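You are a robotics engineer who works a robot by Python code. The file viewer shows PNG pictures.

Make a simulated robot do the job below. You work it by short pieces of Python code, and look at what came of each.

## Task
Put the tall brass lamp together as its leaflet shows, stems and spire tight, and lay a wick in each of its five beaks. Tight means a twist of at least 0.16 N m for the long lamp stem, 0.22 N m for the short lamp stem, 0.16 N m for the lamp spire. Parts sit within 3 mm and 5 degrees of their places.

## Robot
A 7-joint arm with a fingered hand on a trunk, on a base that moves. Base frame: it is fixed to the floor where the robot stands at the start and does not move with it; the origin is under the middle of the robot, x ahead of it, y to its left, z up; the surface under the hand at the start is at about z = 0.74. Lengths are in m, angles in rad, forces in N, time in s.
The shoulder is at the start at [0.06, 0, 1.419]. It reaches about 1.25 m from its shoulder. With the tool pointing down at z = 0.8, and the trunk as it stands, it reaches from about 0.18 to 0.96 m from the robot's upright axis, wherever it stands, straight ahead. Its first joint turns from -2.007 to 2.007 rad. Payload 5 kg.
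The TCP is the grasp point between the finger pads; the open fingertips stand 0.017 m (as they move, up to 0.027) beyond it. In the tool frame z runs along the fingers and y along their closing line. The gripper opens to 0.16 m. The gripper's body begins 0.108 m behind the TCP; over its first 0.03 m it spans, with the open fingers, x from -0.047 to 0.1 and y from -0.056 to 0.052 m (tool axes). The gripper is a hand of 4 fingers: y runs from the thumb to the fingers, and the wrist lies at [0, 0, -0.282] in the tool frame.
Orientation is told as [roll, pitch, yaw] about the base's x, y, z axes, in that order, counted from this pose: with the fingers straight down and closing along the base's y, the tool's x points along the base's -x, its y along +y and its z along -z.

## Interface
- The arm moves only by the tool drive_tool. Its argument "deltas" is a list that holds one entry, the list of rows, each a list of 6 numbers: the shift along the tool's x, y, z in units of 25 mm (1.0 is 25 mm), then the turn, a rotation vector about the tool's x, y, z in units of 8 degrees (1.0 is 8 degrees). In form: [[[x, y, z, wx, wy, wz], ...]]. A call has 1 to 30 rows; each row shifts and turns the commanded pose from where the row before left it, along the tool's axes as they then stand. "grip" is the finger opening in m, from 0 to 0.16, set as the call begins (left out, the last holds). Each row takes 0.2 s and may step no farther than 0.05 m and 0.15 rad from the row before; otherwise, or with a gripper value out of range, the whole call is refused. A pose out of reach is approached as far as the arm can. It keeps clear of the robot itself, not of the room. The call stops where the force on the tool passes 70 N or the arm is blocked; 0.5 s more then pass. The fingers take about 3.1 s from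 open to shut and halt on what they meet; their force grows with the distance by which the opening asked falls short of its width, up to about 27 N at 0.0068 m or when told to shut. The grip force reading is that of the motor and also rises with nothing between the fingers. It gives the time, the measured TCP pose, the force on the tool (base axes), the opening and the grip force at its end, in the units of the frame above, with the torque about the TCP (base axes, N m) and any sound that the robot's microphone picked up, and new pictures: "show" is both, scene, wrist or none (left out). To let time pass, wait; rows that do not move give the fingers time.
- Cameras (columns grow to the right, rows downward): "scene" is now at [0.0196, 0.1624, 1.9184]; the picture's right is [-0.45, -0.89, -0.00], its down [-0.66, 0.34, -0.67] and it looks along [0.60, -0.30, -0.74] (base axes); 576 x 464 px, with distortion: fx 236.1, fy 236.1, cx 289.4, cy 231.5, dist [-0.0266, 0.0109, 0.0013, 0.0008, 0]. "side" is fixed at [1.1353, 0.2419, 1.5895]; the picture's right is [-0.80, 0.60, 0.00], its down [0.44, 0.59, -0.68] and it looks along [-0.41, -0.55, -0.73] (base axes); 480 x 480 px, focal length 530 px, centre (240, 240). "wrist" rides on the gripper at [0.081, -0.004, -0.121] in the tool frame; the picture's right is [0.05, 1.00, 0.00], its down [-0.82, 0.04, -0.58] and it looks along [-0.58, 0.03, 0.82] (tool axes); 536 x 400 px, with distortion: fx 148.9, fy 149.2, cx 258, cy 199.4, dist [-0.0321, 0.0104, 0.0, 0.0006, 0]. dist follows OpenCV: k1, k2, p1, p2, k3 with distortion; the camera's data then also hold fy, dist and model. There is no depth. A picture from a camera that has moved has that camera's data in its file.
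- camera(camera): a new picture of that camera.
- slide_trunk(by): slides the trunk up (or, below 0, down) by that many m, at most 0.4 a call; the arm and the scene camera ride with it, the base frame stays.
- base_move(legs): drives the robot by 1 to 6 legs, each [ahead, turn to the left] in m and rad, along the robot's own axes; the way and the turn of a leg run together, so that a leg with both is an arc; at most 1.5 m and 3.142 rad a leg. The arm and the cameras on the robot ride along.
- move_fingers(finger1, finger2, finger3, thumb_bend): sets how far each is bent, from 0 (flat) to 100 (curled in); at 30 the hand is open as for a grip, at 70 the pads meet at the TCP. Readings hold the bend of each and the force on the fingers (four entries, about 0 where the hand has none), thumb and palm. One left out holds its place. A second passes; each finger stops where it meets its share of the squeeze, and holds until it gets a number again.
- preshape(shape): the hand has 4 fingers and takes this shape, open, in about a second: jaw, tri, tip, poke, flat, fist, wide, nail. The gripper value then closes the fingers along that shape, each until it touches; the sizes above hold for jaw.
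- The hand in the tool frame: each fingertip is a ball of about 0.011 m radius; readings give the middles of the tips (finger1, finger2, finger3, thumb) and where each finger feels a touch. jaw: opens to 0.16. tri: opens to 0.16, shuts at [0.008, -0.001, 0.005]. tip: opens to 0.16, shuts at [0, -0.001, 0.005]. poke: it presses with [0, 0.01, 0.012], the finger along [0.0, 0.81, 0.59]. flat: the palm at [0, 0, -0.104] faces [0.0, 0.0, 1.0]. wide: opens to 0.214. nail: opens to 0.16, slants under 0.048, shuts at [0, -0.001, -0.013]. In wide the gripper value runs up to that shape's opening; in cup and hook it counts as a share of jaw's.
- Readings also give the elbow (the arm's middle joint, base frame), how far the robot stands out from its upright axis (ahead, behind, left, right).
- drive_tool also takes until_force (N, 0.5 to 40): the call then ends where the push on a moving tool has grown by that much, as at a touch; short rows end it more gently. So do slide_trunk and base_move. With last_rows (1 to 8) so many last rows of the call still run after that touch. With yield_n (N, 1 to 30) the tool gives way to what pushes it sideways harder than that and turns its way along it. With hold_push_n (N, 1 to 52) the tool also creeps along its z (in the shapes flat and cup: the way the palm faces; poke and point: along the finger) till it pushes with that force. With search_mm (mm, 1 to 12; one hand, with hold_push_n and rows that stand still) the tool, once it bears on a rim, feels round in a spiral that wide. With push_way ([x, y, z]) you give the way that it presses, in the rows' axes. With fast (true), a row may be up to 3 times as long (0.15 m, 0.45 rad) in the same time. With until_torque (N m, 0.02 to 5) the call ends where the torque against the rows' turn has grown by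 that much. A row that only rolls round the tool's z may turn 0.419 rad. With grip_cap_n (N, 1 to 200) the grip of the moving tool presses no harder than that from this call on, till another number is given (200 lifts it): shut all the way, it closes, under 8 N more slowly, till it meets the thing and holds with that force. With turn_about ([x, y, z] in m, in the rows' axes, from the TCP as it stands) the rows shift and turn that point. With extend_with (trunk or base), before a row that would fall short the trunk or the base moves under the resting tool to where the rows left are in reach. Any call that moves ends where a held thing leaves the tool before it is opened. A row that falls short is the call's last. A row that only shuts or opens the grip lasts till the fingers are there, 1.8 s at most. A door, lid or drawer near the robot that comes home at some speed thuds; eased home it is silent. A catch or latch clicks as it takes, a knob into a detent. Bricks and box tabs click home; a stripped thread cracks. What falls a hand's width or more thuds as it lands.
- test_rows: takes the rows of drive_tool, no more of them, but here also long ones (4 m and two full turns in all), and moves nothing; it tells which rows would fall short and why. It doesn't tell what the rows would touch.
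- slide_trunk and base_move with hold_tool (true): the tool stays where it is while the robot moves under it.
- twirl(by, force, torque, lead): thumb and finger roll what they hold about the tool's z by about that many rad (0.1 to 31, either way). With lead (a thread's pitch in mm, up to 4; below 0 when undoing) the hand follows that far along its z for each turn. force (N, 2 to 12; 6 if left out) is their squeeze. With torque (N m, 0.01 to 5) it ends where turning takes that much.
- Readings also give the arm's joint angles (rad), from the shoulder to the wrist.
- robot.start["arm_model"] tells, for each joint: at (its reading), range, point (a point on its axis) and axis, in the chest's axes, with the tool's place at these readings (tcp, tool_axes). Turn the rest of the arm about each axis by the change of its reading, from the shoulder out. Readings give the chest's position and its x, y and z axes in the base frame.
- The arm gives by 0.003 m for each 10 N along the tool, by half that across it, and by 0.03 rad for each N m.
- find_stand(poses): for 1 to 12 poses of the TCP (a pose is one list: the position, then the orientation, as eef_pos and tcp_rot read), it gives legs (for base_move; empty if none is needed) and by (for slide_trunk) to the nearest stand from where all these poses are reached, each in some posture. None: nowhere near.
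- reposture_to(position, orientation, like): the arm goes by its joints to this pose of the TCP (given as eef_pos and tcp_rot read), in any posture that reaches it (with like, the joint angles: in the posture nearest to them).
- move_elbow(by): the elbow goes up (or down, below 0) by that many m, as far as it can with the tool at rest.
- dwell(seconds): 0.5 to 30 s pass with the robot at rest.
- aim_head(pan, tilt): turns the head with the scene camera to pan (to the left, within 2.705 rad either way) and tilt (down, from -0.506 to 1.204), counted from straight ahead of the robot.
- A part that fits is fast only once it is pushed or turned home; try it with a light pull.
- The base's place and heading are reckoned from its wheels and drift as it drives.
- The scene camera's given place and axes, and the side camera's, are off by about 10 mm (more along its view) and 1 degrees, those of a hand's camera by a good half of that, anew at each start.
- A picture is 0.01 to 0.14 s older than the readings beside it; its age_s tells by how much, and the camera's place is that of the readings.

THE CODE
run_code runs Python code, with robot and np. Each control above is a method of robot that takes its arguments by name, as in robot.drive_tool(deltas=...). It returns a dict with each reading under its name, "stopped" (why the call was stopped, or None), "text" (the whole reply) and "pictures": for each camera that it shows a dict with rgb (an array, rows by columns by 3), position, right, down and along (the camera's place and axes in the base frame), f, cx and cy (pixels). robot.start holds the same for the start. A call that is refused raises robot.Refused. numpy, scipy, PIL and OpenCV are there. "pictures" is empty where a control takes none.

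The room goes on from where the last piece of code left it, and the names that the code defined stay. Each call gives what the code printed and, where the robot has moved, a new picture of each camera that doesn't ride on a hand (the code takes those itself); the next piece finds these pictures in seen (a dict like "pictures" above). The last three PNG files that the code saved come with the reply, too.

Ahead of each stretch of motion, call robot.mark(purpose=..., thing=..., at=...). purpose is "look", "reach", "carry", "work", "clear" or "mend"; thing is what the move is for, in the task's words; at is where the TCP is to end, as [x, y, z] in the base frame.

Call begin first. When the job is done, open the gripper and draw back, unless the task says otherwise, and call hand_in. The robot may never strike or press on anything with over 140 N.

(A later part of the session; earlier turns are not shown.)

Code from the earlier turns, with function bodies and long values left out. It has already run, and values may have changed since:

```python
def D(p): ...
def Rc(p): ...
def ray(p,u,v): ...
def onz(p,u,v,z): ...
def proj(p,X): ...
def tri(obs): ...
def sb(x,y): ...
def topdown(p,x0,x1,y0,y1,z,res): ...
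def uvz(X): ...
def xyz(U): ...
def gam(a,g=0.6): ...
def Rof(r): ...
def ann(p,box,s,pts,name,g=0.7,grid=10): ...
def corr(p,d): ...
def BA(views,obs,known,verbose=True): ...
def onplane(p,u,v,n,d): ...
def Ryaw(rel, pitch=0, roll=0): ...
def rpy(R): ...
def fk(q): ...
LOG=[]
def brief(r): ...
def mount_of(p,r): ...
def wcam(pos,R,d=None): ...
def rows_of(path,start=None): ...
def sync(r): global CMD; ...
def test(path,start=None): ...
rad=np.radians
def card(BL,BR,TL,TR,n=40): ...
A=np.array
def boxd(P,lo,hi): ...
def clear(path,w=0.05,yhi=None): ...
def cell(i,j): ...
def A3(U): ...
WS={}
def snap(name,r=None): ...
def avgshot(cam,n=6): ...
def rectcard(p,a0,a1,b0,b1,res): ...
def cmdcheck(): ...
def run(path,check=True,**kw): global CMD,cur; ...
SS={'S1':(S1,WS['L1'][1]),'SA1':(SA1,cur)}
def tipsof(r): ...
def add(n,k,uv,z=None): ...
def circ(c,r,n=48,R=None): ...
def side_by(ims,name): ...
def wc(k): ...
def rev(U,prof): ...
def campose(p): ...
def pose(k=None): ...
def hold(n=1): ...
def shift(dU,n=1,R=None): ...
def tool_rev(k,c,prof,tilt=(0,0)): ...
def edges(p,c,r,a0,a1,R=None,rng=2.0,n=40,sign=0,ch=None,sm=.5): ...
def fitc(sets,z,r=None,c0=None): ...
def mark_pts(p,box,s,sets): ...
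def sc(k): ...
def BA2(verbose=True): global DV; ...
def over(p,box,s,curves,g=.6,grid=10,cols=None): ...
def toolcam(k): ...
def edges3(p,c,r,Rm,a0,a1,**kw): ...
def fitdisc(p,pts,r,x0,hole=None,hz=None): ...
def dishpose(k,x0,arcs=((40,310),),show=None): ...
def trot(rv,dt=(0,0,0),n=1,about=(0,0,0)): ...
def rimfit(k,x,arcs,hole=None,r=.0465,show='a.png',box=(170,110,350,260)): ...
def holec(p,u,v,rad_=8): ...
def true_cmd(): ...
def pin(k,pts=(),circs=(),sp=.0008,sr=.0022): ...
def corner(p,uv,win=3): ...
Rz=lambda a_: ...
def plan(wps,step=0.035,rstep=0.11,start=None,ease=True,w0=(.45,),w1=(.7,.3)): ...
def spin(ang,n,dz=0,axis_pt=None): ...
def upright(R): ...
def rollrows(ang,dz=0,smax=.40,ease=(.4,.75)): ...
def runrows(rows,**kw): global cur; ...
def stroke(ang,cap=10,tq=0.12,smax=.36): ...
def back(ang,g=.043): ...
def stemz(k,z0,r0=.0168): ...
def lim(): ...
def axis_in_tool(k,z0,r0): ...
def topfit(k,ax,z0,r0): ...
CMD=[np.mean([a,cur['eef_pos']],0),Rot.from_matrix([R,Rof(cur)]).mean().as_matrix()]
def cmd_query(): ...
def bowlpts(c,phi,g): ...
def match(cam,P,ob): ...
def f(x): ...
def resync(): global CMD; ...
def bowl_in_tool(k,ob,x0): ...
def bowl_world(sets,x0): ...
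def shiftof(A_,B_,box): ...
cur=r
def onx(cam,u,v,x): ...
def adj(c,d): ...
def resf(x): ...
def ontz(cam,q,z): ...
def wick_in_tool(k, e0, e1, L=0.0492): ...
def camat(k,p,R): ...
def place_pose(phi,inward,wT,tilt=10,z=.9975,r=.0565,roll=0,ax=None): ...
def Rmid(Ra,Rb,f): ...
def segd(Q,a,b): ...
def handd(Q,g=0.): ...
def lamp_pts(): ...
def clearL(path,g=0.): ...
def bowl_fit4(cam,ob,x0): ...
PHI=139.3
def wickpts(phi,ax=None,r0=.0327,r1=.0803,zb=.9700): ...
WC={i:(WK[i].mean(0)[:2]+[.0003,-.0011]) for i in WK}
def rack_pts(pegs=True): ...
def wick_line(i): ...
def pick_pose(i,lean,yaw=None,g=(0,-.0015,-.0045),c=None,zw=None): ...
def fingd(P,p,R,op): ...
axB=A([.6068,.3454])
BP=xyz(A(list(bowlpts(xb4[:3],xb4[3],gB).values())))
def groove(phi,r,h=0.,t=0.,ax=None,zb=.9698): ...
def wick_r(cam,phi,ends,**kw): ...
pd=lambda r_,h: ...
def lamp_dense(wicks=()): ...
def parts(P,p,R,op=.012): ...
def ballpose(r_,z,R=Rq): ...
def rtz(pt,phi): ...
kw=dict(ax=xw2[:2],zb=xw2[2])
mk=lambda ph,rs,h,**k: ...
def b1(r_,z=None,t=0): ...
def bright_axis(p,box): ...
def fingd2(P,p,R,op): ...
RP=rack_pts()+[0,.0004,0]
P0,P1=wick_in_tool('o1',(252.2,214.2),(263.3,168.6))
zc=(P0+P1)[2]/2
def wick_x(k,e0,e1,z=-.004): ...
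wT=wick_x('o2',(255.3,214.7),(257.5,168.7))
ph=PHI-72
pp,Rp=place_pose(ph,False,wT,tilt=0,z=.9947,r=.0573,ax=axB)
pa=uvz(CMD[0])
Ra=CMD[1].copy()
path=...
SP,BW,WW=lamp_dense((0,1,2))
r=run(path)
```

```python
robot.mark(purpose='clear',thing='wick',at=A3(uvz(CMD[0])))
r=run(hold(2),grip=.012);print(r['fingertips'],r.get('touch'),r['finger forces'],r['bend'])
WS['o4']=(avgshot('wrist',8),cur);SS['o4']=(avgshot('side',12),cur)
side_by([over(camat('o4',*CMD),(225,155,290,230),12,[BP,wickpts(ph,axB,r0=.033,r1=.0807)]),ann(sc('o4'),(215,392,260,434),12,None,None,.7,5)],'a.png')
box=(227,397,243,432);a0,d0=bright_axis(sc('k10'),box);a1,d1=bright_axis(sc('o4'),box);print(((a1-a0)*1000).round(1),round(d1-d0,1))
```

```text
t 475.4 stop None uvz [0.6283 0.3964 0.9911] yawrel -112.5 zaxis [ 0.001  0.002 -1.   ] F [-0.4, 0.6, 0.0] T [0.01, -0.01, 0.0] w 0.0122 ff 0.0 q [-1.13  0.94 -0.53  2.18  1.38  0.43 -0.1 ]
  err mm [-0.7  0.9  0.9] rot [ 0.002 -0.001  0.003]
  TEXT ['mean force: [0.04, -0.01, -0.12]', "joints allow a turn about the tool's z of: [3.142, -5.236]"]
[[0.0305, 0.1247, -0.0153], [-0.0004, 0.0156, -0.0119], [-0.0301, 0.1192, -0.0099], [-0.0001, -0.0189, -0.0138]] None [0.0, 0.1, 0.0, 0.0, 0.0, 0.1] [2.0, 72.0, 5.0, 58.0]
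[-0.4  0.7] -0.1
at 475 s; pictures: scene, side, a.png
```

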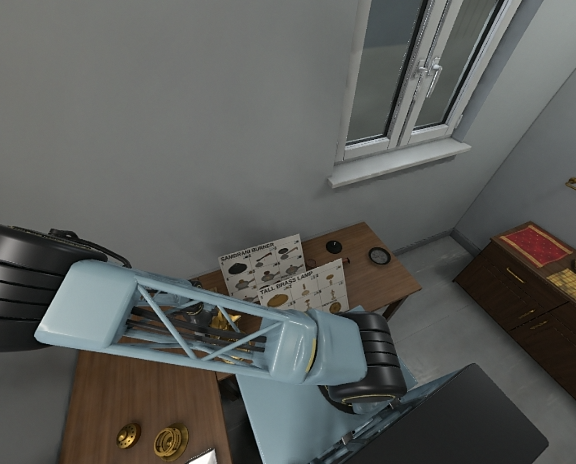

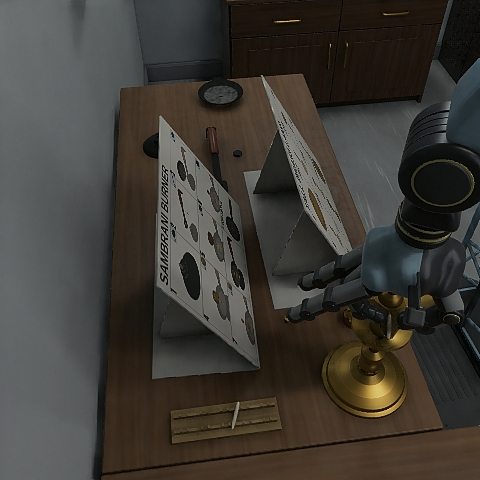

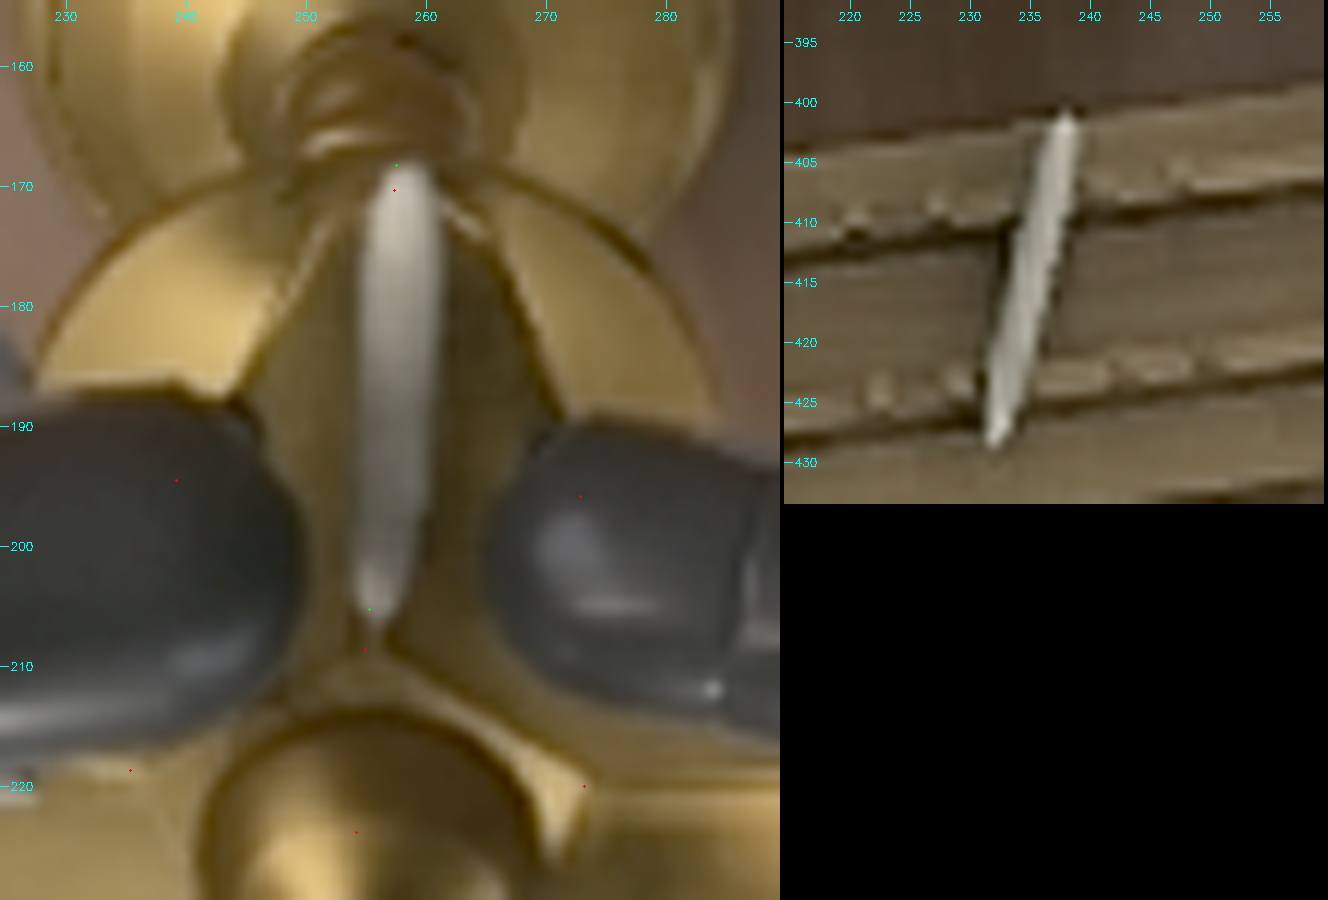

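```python
wick_r(camat('o4',*CMD),ph,[(258,168),(255.7,206.5)])
WC[3]=A([.8409,.3895])
pk,Rk=pick_pose(3,1,yaw=-99,g=(.0007,-.0012,-.005),zw=.7595)
pa=uvz(CMD[0]);Ra=CMD[1].copy()
path=plan([(pa+[0,0,.025],Ra),(pa+[.03,.006,.058],Ra),([.745,.403,1.035],Rmid(Ra,Rk,.4)),([.82,.396,.95],Rmid(Ra,Rk,.85)),([pk[0]-.001,pk[1],.84],Rk),(pk+[0,0,.015],Rk),(pk,Rk)],step=.036,rstep=.11,w0=(.3,.6),w1=(.7,.45,.25,.12,.05))
print(len(path));clear(path,.01,yhi=.135);clearL(path,.012);print(fingd2(RP,pk,Rk,.009))
robot.mark(purpose='reach',thing='wick',at=A3(pk))
r=run(path,grip=.0085);print(r['fingertips'],r.get('touch'),r['finger forces'])
WS['q1']=(avgshot('wrist',10),cur);SS['q1']=(avgshot('side',12),cur)
side_by([ann(wc('o1'),(235,162,280,222),12,None,None,.45,5),ann(wc('q1'),(235,162,280,222),12,None,None,.45,5)],'a.png')
```

```text
ends r mm [81.1 31. ] off px [0.4 0.5] centre 56.0
18
leaflet mm [134 135 151 131  99  66  37  30  32  33  34  36  30  30  30  30  30  30] wall min 94
lamp mm [  5  18  51  59  67  80  83  81  80  82  85  88  90  98 104 101  99  98]
[ 0.5 -0.8]
t 479.6 stop None uvz [0.8423 0.3885 0.7554] yawrel -98.9 zaxis [ 0.018 -0.005 -1.   ] F [-0.4, 0.3, 0.3] T [-0.02, -0.01, 0.02] w 0.0087 ff 0.0 q [-0.8   1.48 -0.48  1.48  1.22  0.5  -0.19]
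  err mm [ 0.2 -0.1  0.9] rot [-0.002 -0.001  0.002]
  TEXT ["joints allow a turn about the tool's z of: [3.142, -4.538]"]
[[0.0305, 0.1247, -0.0153], [-0.0006, 0.0152, -0.0122], [-0.0304, 0.1243, -0.0149], [-0.0005, -0.017, -0.0144]] None [0.0, 0.0, 0.0, 0.0, 0.0, 0.0]
at 480 s; pictures: scene, side, a.png
```

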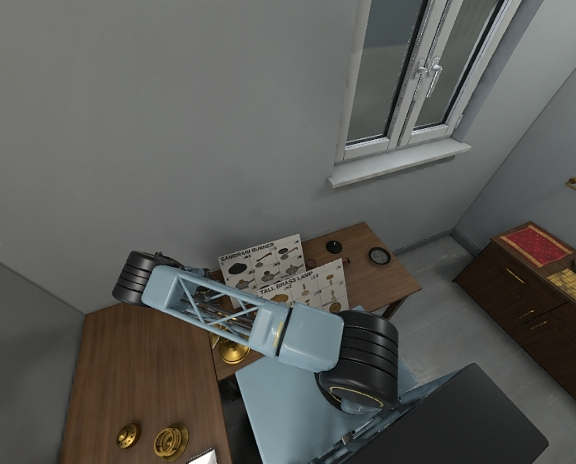

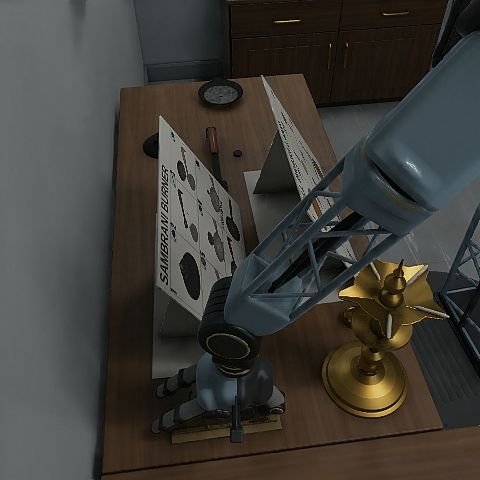

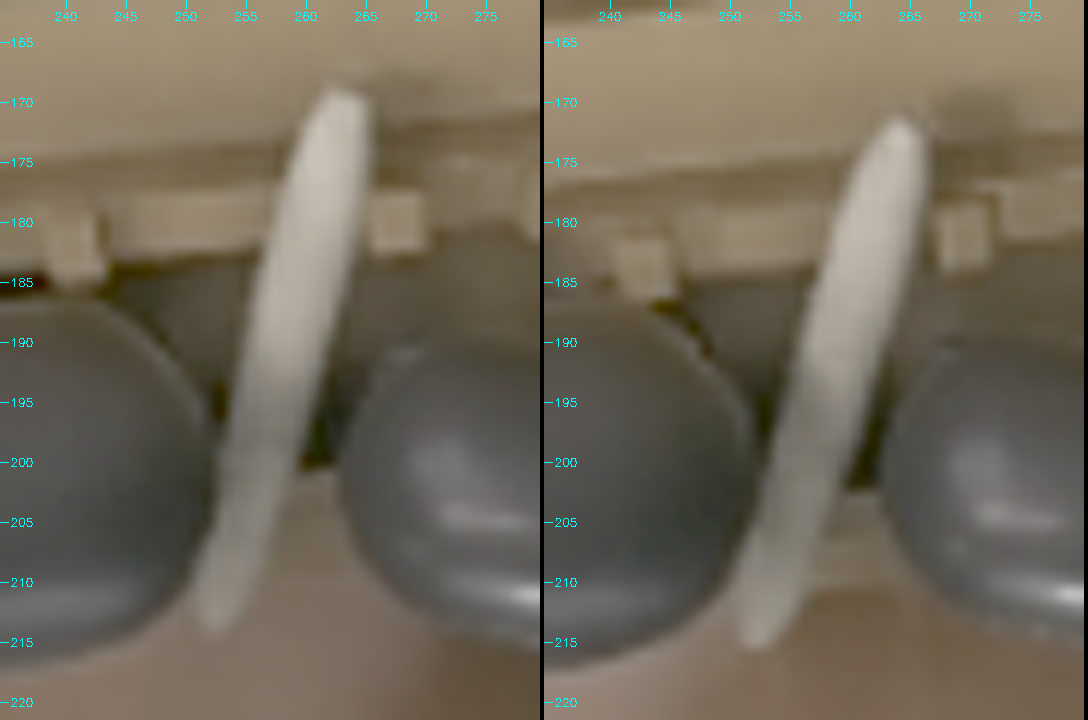

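```python
P0,P1=wick_in_tool('q1',(252.0,215.7),(264.5,171.0))
zc=(P0+P1)[2]/2
if zc<-.003:
    r=run(hold(1),grip=0.0,grip_cap_n=5);print(r['fingertips'],r.get('touch'),r['finger forces'],r['bend'])
    WS['q2']=(avgshot('wrist',10),cur)
    side_by([ann(wc('o2'),(235,162,280,222),12,None,None,.45,5),ann(wc('q2'),(235,162,280,222),12,None,None,.45,5)],'a.png')
```

```text
ends mm [-22.8  -4.3  -4.7] [25.6  4.5 -4.6] centre [ 1.4  0.1 -4.7]
t 480.5 stop None uvz [0.8422 0.3887 0.7556] yawrel -98.9 zaxis [ 0.018 -0.005 -1.   ] F [-0.5, 0.2, 0.1] T [-0.02, 0.02, -0.02] w 0.0001 ff 5.3 q [-0.8   1.48 -0.48  1.48  1.22  0.49 -0.19]
  err mm [0.1 0.  1.1] rot [-0.002 -0.001  0.002]
  TEXT ['mean force: [0.09, 0.16, 0.45]', 'touch: [-, [-0.0003, 0.0005, -0.0049], -, [-0.0014, -0.0028, -0.0062]]', "joints allow a turn about the tool's z of: [3.142, -4.538]"]
[[0.0304, 0.1228, -0.0134], [0.0, 0.0091, -0.012], [-0.0302, 0.1234, -0.0139], [0.0001, -0.0124, -0.0144]] [None, [-0.0003, 0.0005, -0.0049], None, [-0.0014, -0.0028, -0.0062]] [0.1, 2.4, 0.0, 0.1, 2.1, 0.0] [4.0, 75.0, 3.0, 85.0]
at 481 s; pictures: scene, side, a.png
```

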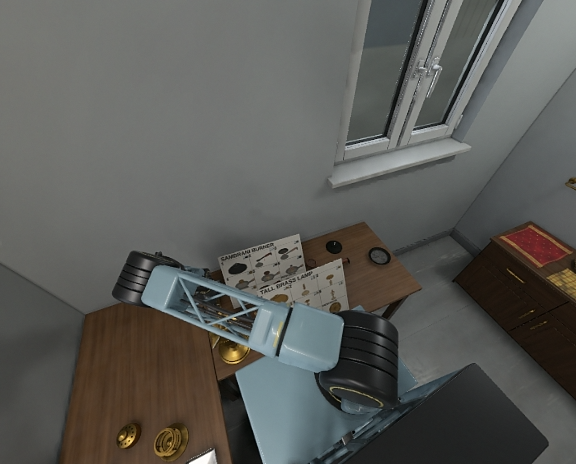

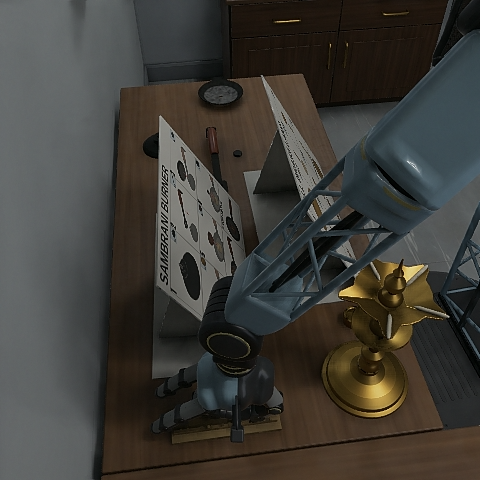

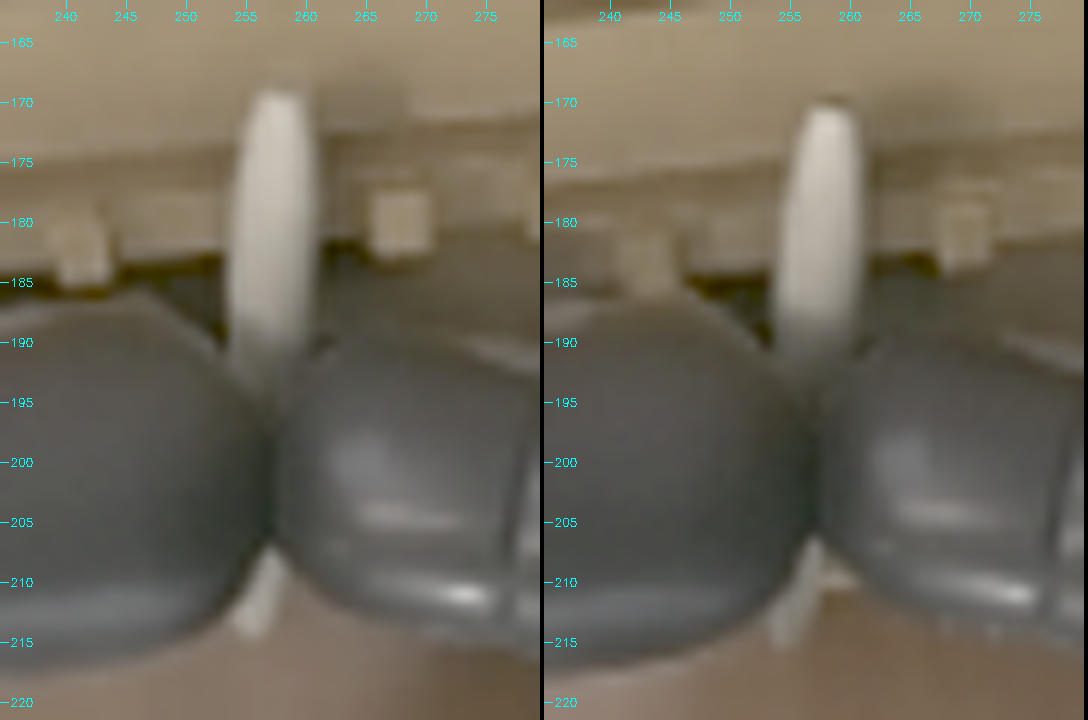

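```python
wT=wick_x('q2',(254.4,215.6),(258.1,170.0),z=-.0048);wT[2]=-.0045;print(wT)
ph=PHI+216
pp,Rp=place_pose(ph-360,True,wT,tilt=0,z=.9947,r=.0574,ax=axB)
pa=uvz(CMD[0]);Ra=CMD[1].copy()
path=plan([(pa+[0,0,.02],Ra),(pa+[-.003,.006,.11],Rmid(Ra,Rp,.12)),([.81,.395,.985],Rmid(Ra,Rp,.42)),([.745,.37,1.05],Rmid(Ra,Rp,.75)),([.685,.347,1.05],Rmid(Ra,Rp,.96)),(pp+[.001,0,.02],Rp),(pp,Rp)],step=.03,rstep=.12,w0=(.2,.3,.5,.75),w1=(.75,.5,.32,.2,.1))
print(len(path));clear(path,.0,yhi=.125);clearL(path)
SP,BW,WW=lamp_dense((0,1,2,4));print(A([parts(SP,p,R,0).min() for p,R in path]))
Q=(xyz(WW)-path[-1][0])@Rp;print([round(1000*(min(segd(Q,(x,.04,-.11),(x,y,z)) for x in (-.03,.03))-.0105),1) for y,z in ((.125,-.014),(.10,.002),(.094,.005))],parts(WW,*path[-1],0),parts(WW,*path[-1],.012))
print(robot.test_rows(deltas=[rows_of(path)])['text'])
```

```text
ends [-22.5  -1.9  -4.8] [26.3 -0.8 -4.8]
[ 0.0019 -0.0013 -0.0045]
23
leaflet mm [ 30  30  32  36  43  52  56  63  74  88 102 117 132 135 124 112 103  96  92  90  90  90  89] wall min 104
lamp mm [103 104 100  94  94  96  90  73  64  64  69  75  76  75  71  61  56  43  20   9   5   1  -2]
[159 156 154 154 156 148 135 127 122 117 115 115 110 106  99  86  71  56  43  35  33  33  33]
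[np.float64(34.0), np.float64(9.2), np.float64(3.5)] [ 39  35  32  67 103] [ 37  33  32  67 103]
every row is in reach
fingertips at the last pose, as now bent (base frame): [[0.792, 0.086, 1.003], [0.753, -0.025, 1.002], [0.842, 0.053, 1.004], [0.741, -0.042, 1.004]]
at 481 s; pictures: scene, side
```

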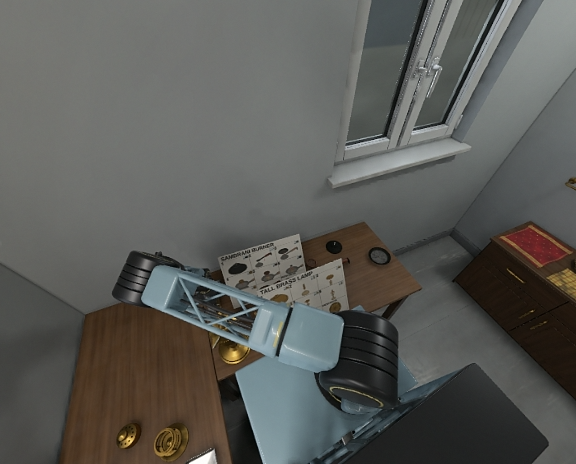

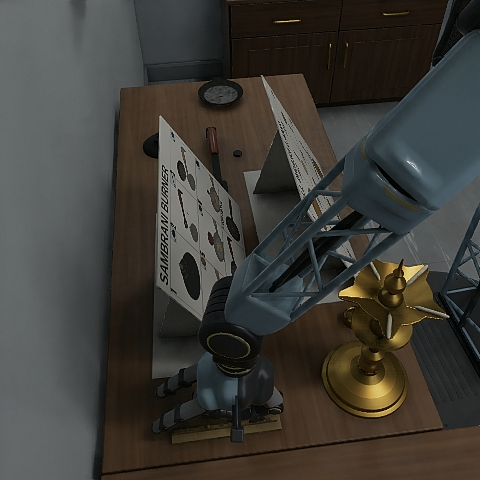

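```python
robot.mark(purpose='carry',thing='wick',at=A3(pp))
r=run(path);print(r['fingertips'],r.get('touch'),r['finger forces'],r['bend'])
WS['q3']=(avgshot('wrist',8),cur);SS['q3']=(avgshot('side'),cur)
side_by([over(camat('q3',*CMD),(150,100,365,240),7,[BP,wickpts(ph,axB,r0=.033,r1=.0807)])],'a.png')
```

```text
t 485.7 stop None uvz [0.6652 0.3418 0.9907] yawrel -4.7 zaxis [-0.001 -0.005 -1.   ] F [0.5, 0.2, -0.2] T [-0.01, -0.04, -0.02] w 0.0001 ff 5.0 q [-0.66  0.84 -0.14  2.19  0.71  0.15 -1.56]
  err mm [-0.8 -0.1  0.5] rot [-0.005  0.001  0.   ]
  TEXT ['touch: [-, [0.0, 0.0007, -0.0046], -, [0.0003, -0.0029, -0.0053]]', "joints allow a turn about the tool's z of: [5.061, -3.316]"]
[[0.0306, 0.1004, 0.0017], [-0.0004, 0.0084, -0.0118], [-0.0305, 0.0999, 0.0009], [0.0001, -0.0124, -0.0144]] [None, [0.0, 0.0007, -0.0046], None, [0.0003, -0.0029, -0.0053]] [0.0, 4.0, 0.1, 0.0, 3.9, 0.0] [23.0, 75.0, 23.0, 86.0]
at 486 s; pictures: scene, side, a.png
```

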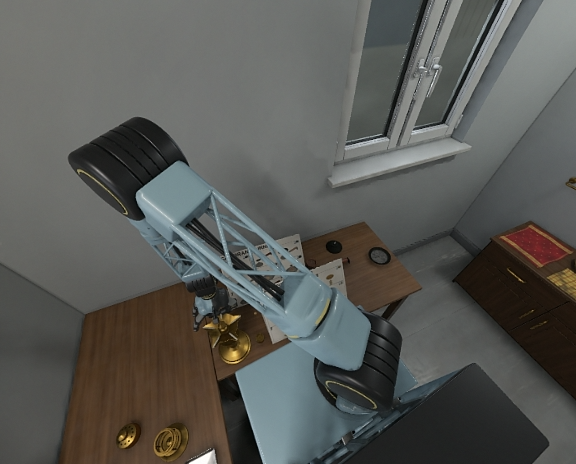

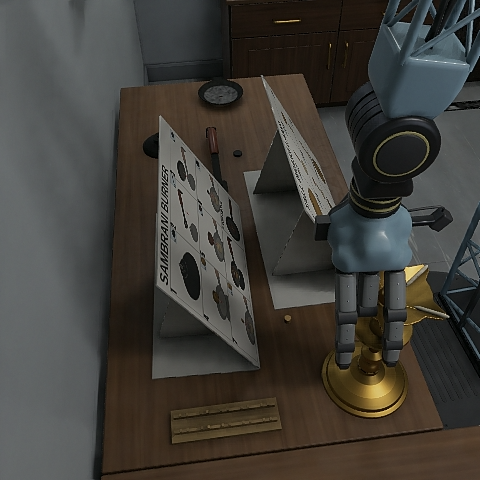

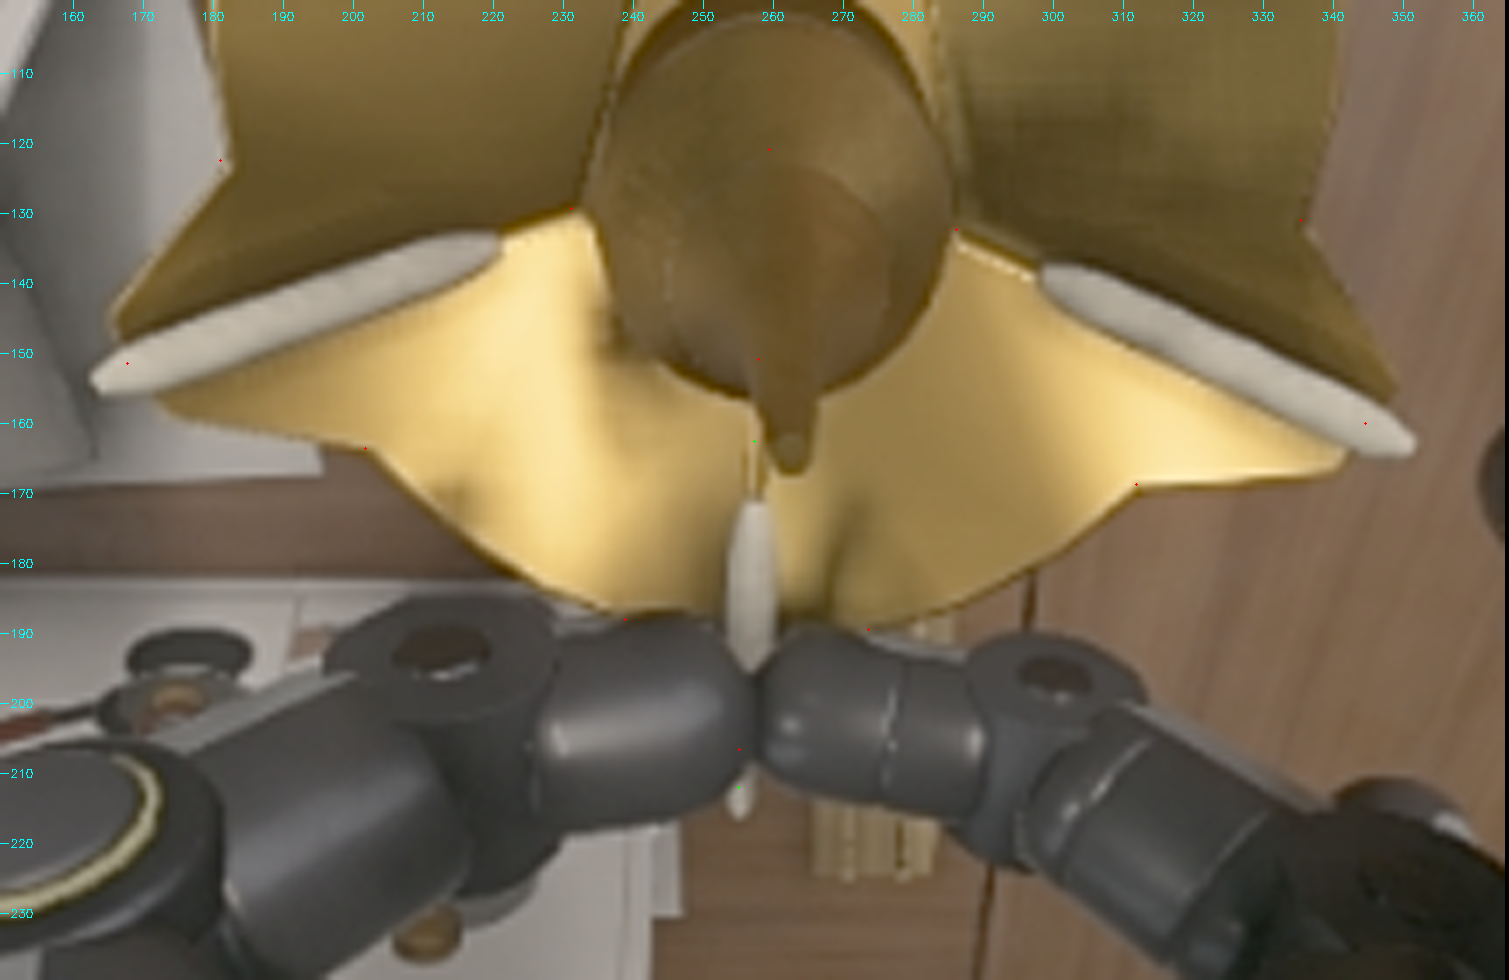

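```python
robot.mark(purpose='clear',thing='wick',at=A3(uvz(CMD[0])))
r=run(hold(2),grip=.012);print(r['fingertips'],r.get('touch'),r['finger forces'],r['bend'])
WS['q4']=(avgshot('wrist',8),cur)
side_by([over(camat('q4',*CMD),(225,150,290,225),12,[BP,wickpts(ph,axB,r0=.033,r1=.0807)])],'a.png')
```

```text
t 487.4 stop None uvz [0.6653 0.342  0.9909] yawrel -4.7 zaxis [-0.001 -0.004 -1.   ] F [0.5, 0.6, 0.5] T [-0.01, -0.04, -0.01] w 0.0117 ff 0.1 q [-0.66  0.84 -0.14  2.19  0.71  0.15 -1.56]
  err mm [-0.7  0.1  0.7] rot [-0.004  0.001  0.   ]
  TEXT ['mean force: [0.02, 0.06, 0.15]', "joints allow a turn about the tool's z of: [5.061, -3.316]"]
[[0.0306, 0.124, -0.0146], [-0.0001, 0.0161, -0.0124], [-0.0302, 0.1218, -0.0128], [-0.0002, -0.0189, -0.0138]] None [0.0, 0.1, 0.1, 0.0, 0.0, 0.0] [2.0, 72.0, 2.0, 58.0]
at 487 s; pictures: scene, side, a.png
```

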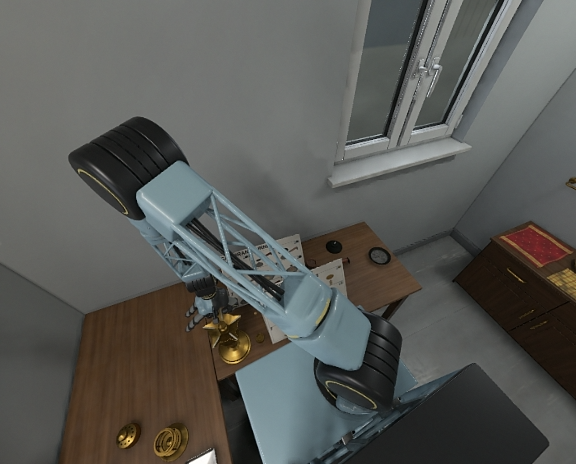

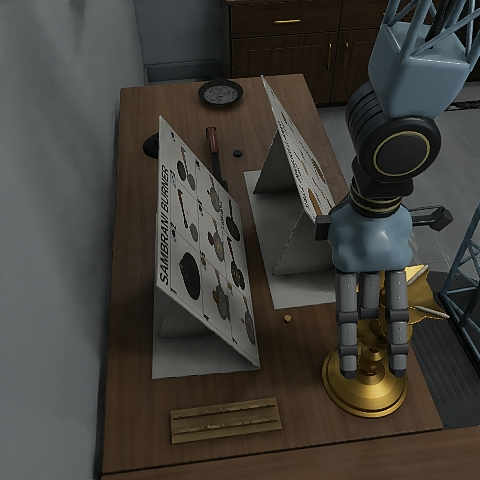

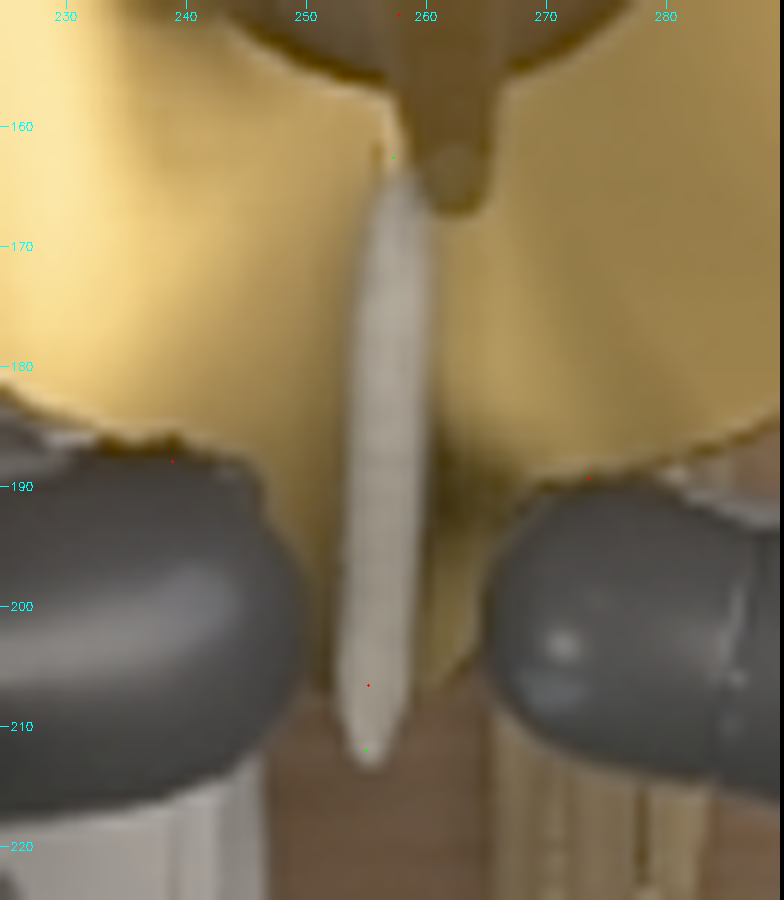

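```python
up=uvz(CMD[0])+[.004,0,.11]
robot.mark(purpose='clear',thing='wick',at=A3(up))
r=run(plan([(up,CMD[1])],step=.028,w0=(.3,.6)))
WS['z1']=(avgshot('wrist',12),cur);SS['z1']=(avgshot('side',12),cur)
cam=camat('z1',*CMD)
side_by([over(cam,(190,10,330,175),6,[BP]+[wickpts(PHI+72*k,axB,r0=.033,r1=.0807) for k in range(5)],cols=[(255,0,0)]+[(0,255,0)]*5)],'a.png')
```

```text
t 489.5 stop None uvz [0.6705 0.342  1.1003] yawrel -4.6 zaxis [-0.    -0.002 -1.   ] F [-0.4, -0.6, 0.3] T [0.04, -0.02, -0.02] w 0.0117 ff 0.1 q [-0.84  0.64 -0.36  2.23  0.63  0.37 -1.47]
  err mm [0.5 0.1 0.1] rot [-0.002  0.     0.001]
  TEXT ["joints allow a turn about the tool's z of: [5.061, -3.142]"]
at 489 s; pictures: scene, side, a.png
```

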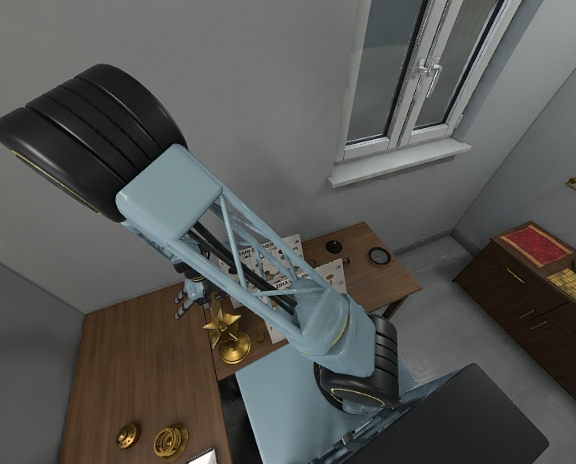

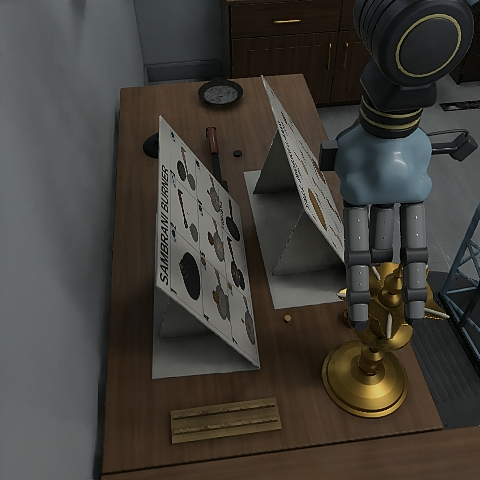

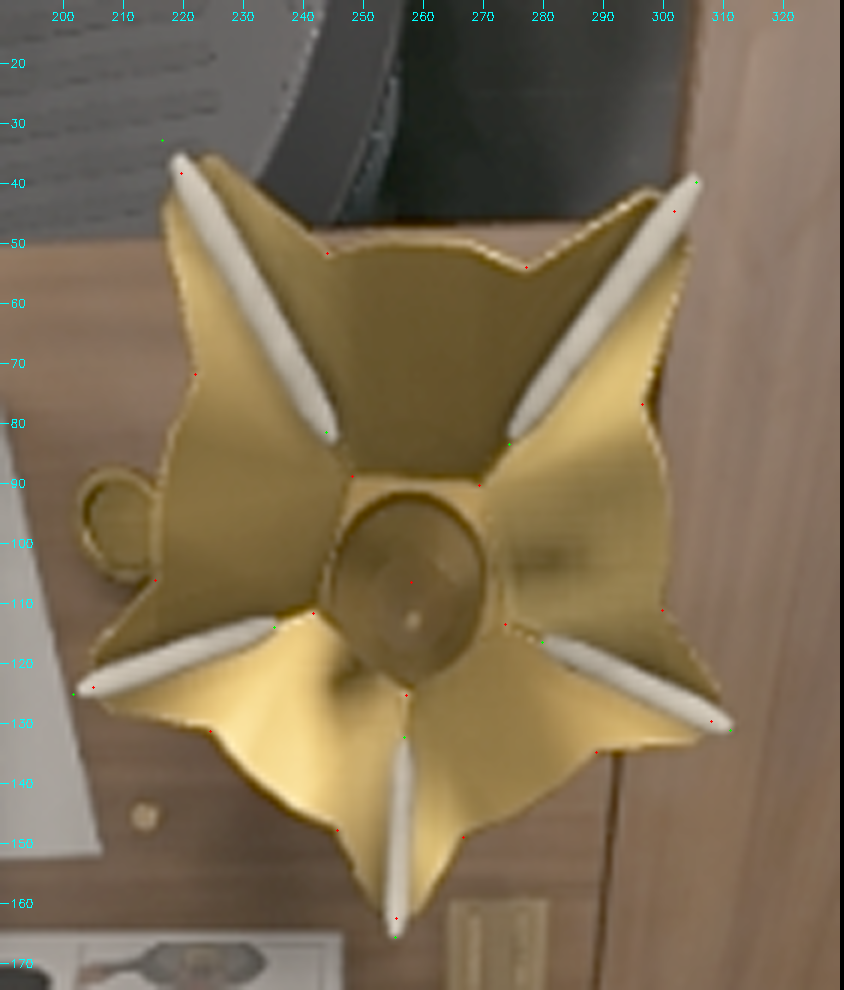

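```python
for k,ends in {0:[(274.8,82.5),(306.2,38.2)],1:[(245.7,83.4),(218.7,34.6)],2:[(235.6,113.2),(202.2,124.8)],3:[(256.9,132.3),(255.3,165.7)],4:[(279.8,115.8),(311.8,130.8)]}.items():
    wick_r(cam,PHI+72*k,ends)
pa=uvz(CMD[0]);end=A([.66,.15,1.21]);Re=Ryaw(rad(-5))
path=plan([(pa+[.003,-.02,.055],CMD[1]),(end,Re)],step=.025)
print(len(path));clear(path,.16,yhi=.135);clearL(path,.05);print(robot.test_rows(deltas=[rows_of(path)])['text'])
robot.mark(purpose='clear',thing='tall brass lamp',at=A3(end))
r=run(path,grip=.12,grip_cap_n=200)
SS['z2']=(avgshot('side',12),cur);WS['z2']=(avgshot('wrist',8),cur)
side_by([ann(sc('z2'),(305,235,470,430),5,None,None,.6,10)],'a.png')
first=robot.start['pictures']['side']['rgb']
side_by([gam(first,.7),gam(SS['z2'][0]['rgb'],.7)],'b.png')
```

```text
ends r mm [34.3 82.1] off px [0.3 0.4] centre 58.2
ends r mm [30.5 79. ] off px [0.6 1.1] centre 54.7
ends r mm [32.3 80.1] off px [0.7 0.4] centre 56.2
ends r mm [32.8 80.7] off px [0.  0.2] centre 56.7
ends r mm [32.5 81.2] off px [0.7 0.7] centre 56.8
12
leaflet mm [109 125 141 153 163 173 180 185 188 189 190 190] wall min 349
lamp mm [ 81  96 109 112 115 120 126 133 142 153 161 165]
every row is in reach
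fingertips at the last pose, as now bent (base frame): [[0.694, -0.076, 1.225], [0.657, -0.183, 1.222], [0.743, -0.11, 1.225], [0.637, -0.211, 1.224]]
t 492.2 stop None uvz [0.6606 0.1491 1.2102] yawrel -4.6 zaxis [ 0.  0. -1.] F [0.4, 0.1, 0.6] T [0.03, 0.03, -0.01] w 0.1179 ff 0.1 q [-0.69  0.33 -0.61  2.43  0.41  0.48 -1.68]
  err mm [ 0.6 -0.9  0.2] rot [0.    0.    0.006]
  TEXT ["joints allow a turn about the tool's z of: [5.585, -2.793]"]
at 492 s; pictures: scene, side, a.png, b.png
```

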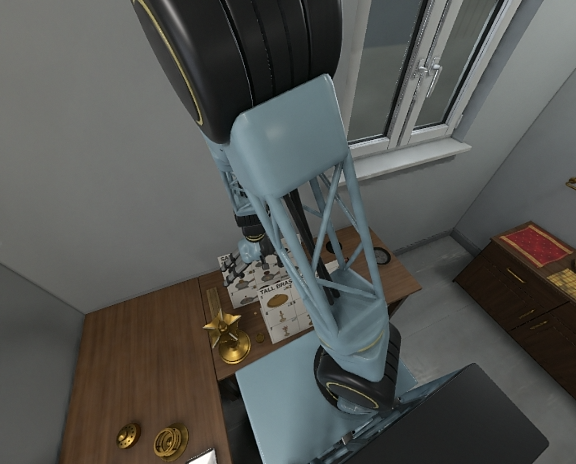

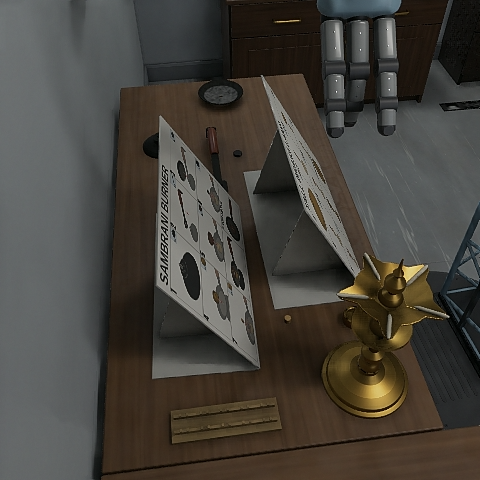

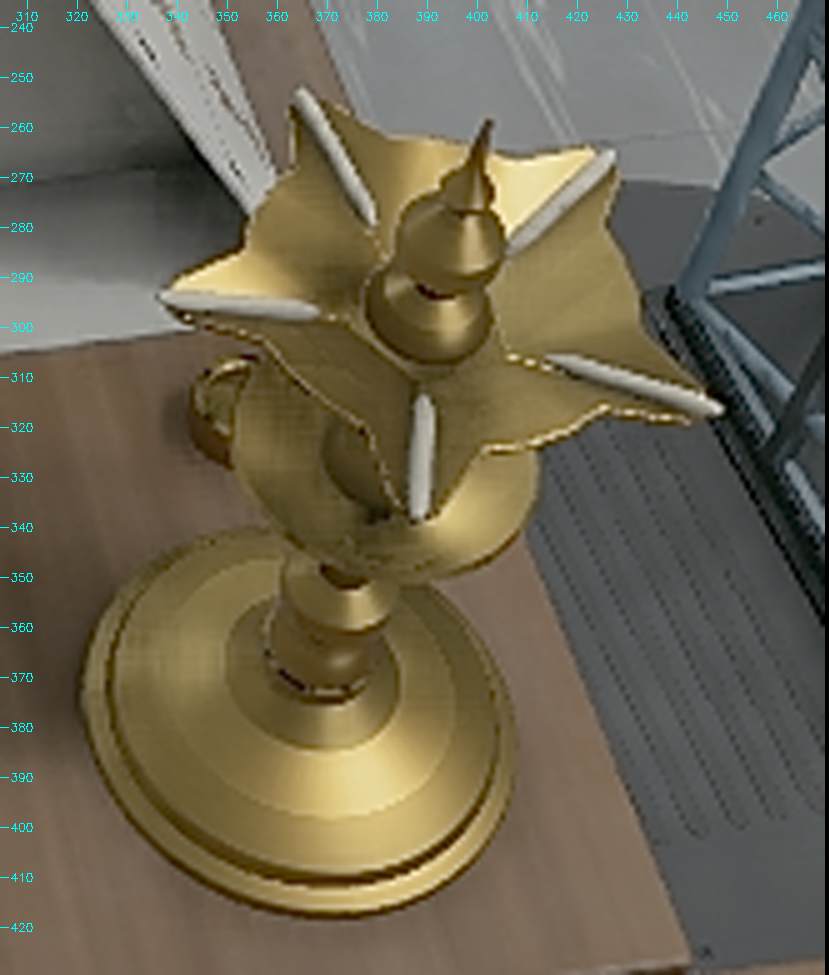

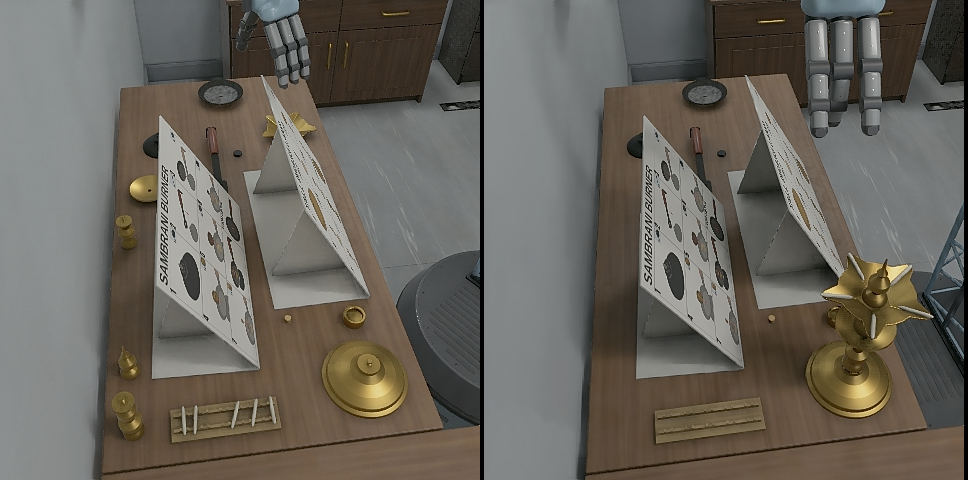

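```python
side_by([over(sc(k),(400,256,434,290),15,[mk(PHI+72,A([.033,.0809])+.0007,.0031,**kw)],grid=5) for k in ('k10','n1','z2')],'a.png')
print(shiftof(SS['n1'][0],SS['z2'][0],(419,259,433,272)),shiftof(SS['n1'][0],SS['z2'][0],(440,310,455,322)),shiftof(SS['sp4'][0],SS['z2'][0],(315,370,415,420)))
wick_r(camat('n3',xyz([.6209,.2907,.9902]),place_pose(PHI+144,True,wT,tilt=0)[1]),PHI+72,[(223,137.5),(164.5,157)])
print([ (r['time_s'],l) for r in LOG for l in r['text'].split('\n') if any(w in l for w in ('sound','crack','thud','heard'))])
```

```text
[-0.05  0.02] [-0.01 -0.02] [0.01 0.01]
ends r mm [31.1 79. ] off px [0.9 0.1] centre 55.0
[]
at 492 s; pictures: a.png
```

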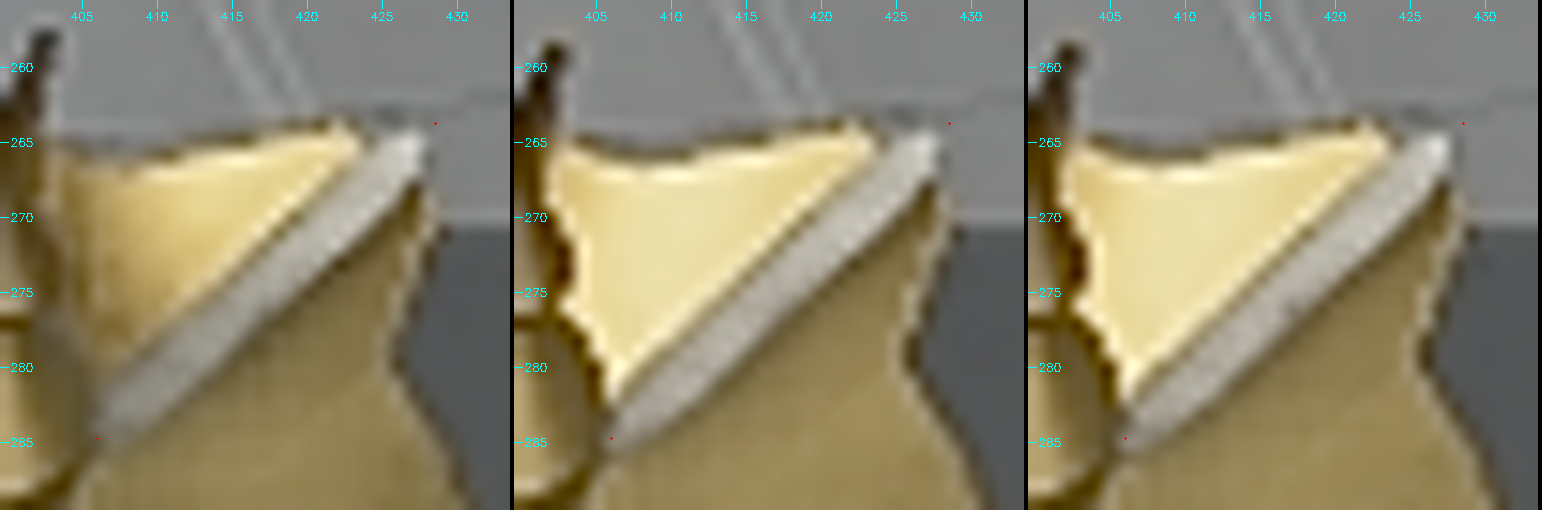

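Request:
hand_in()

```text
Handed in.
```

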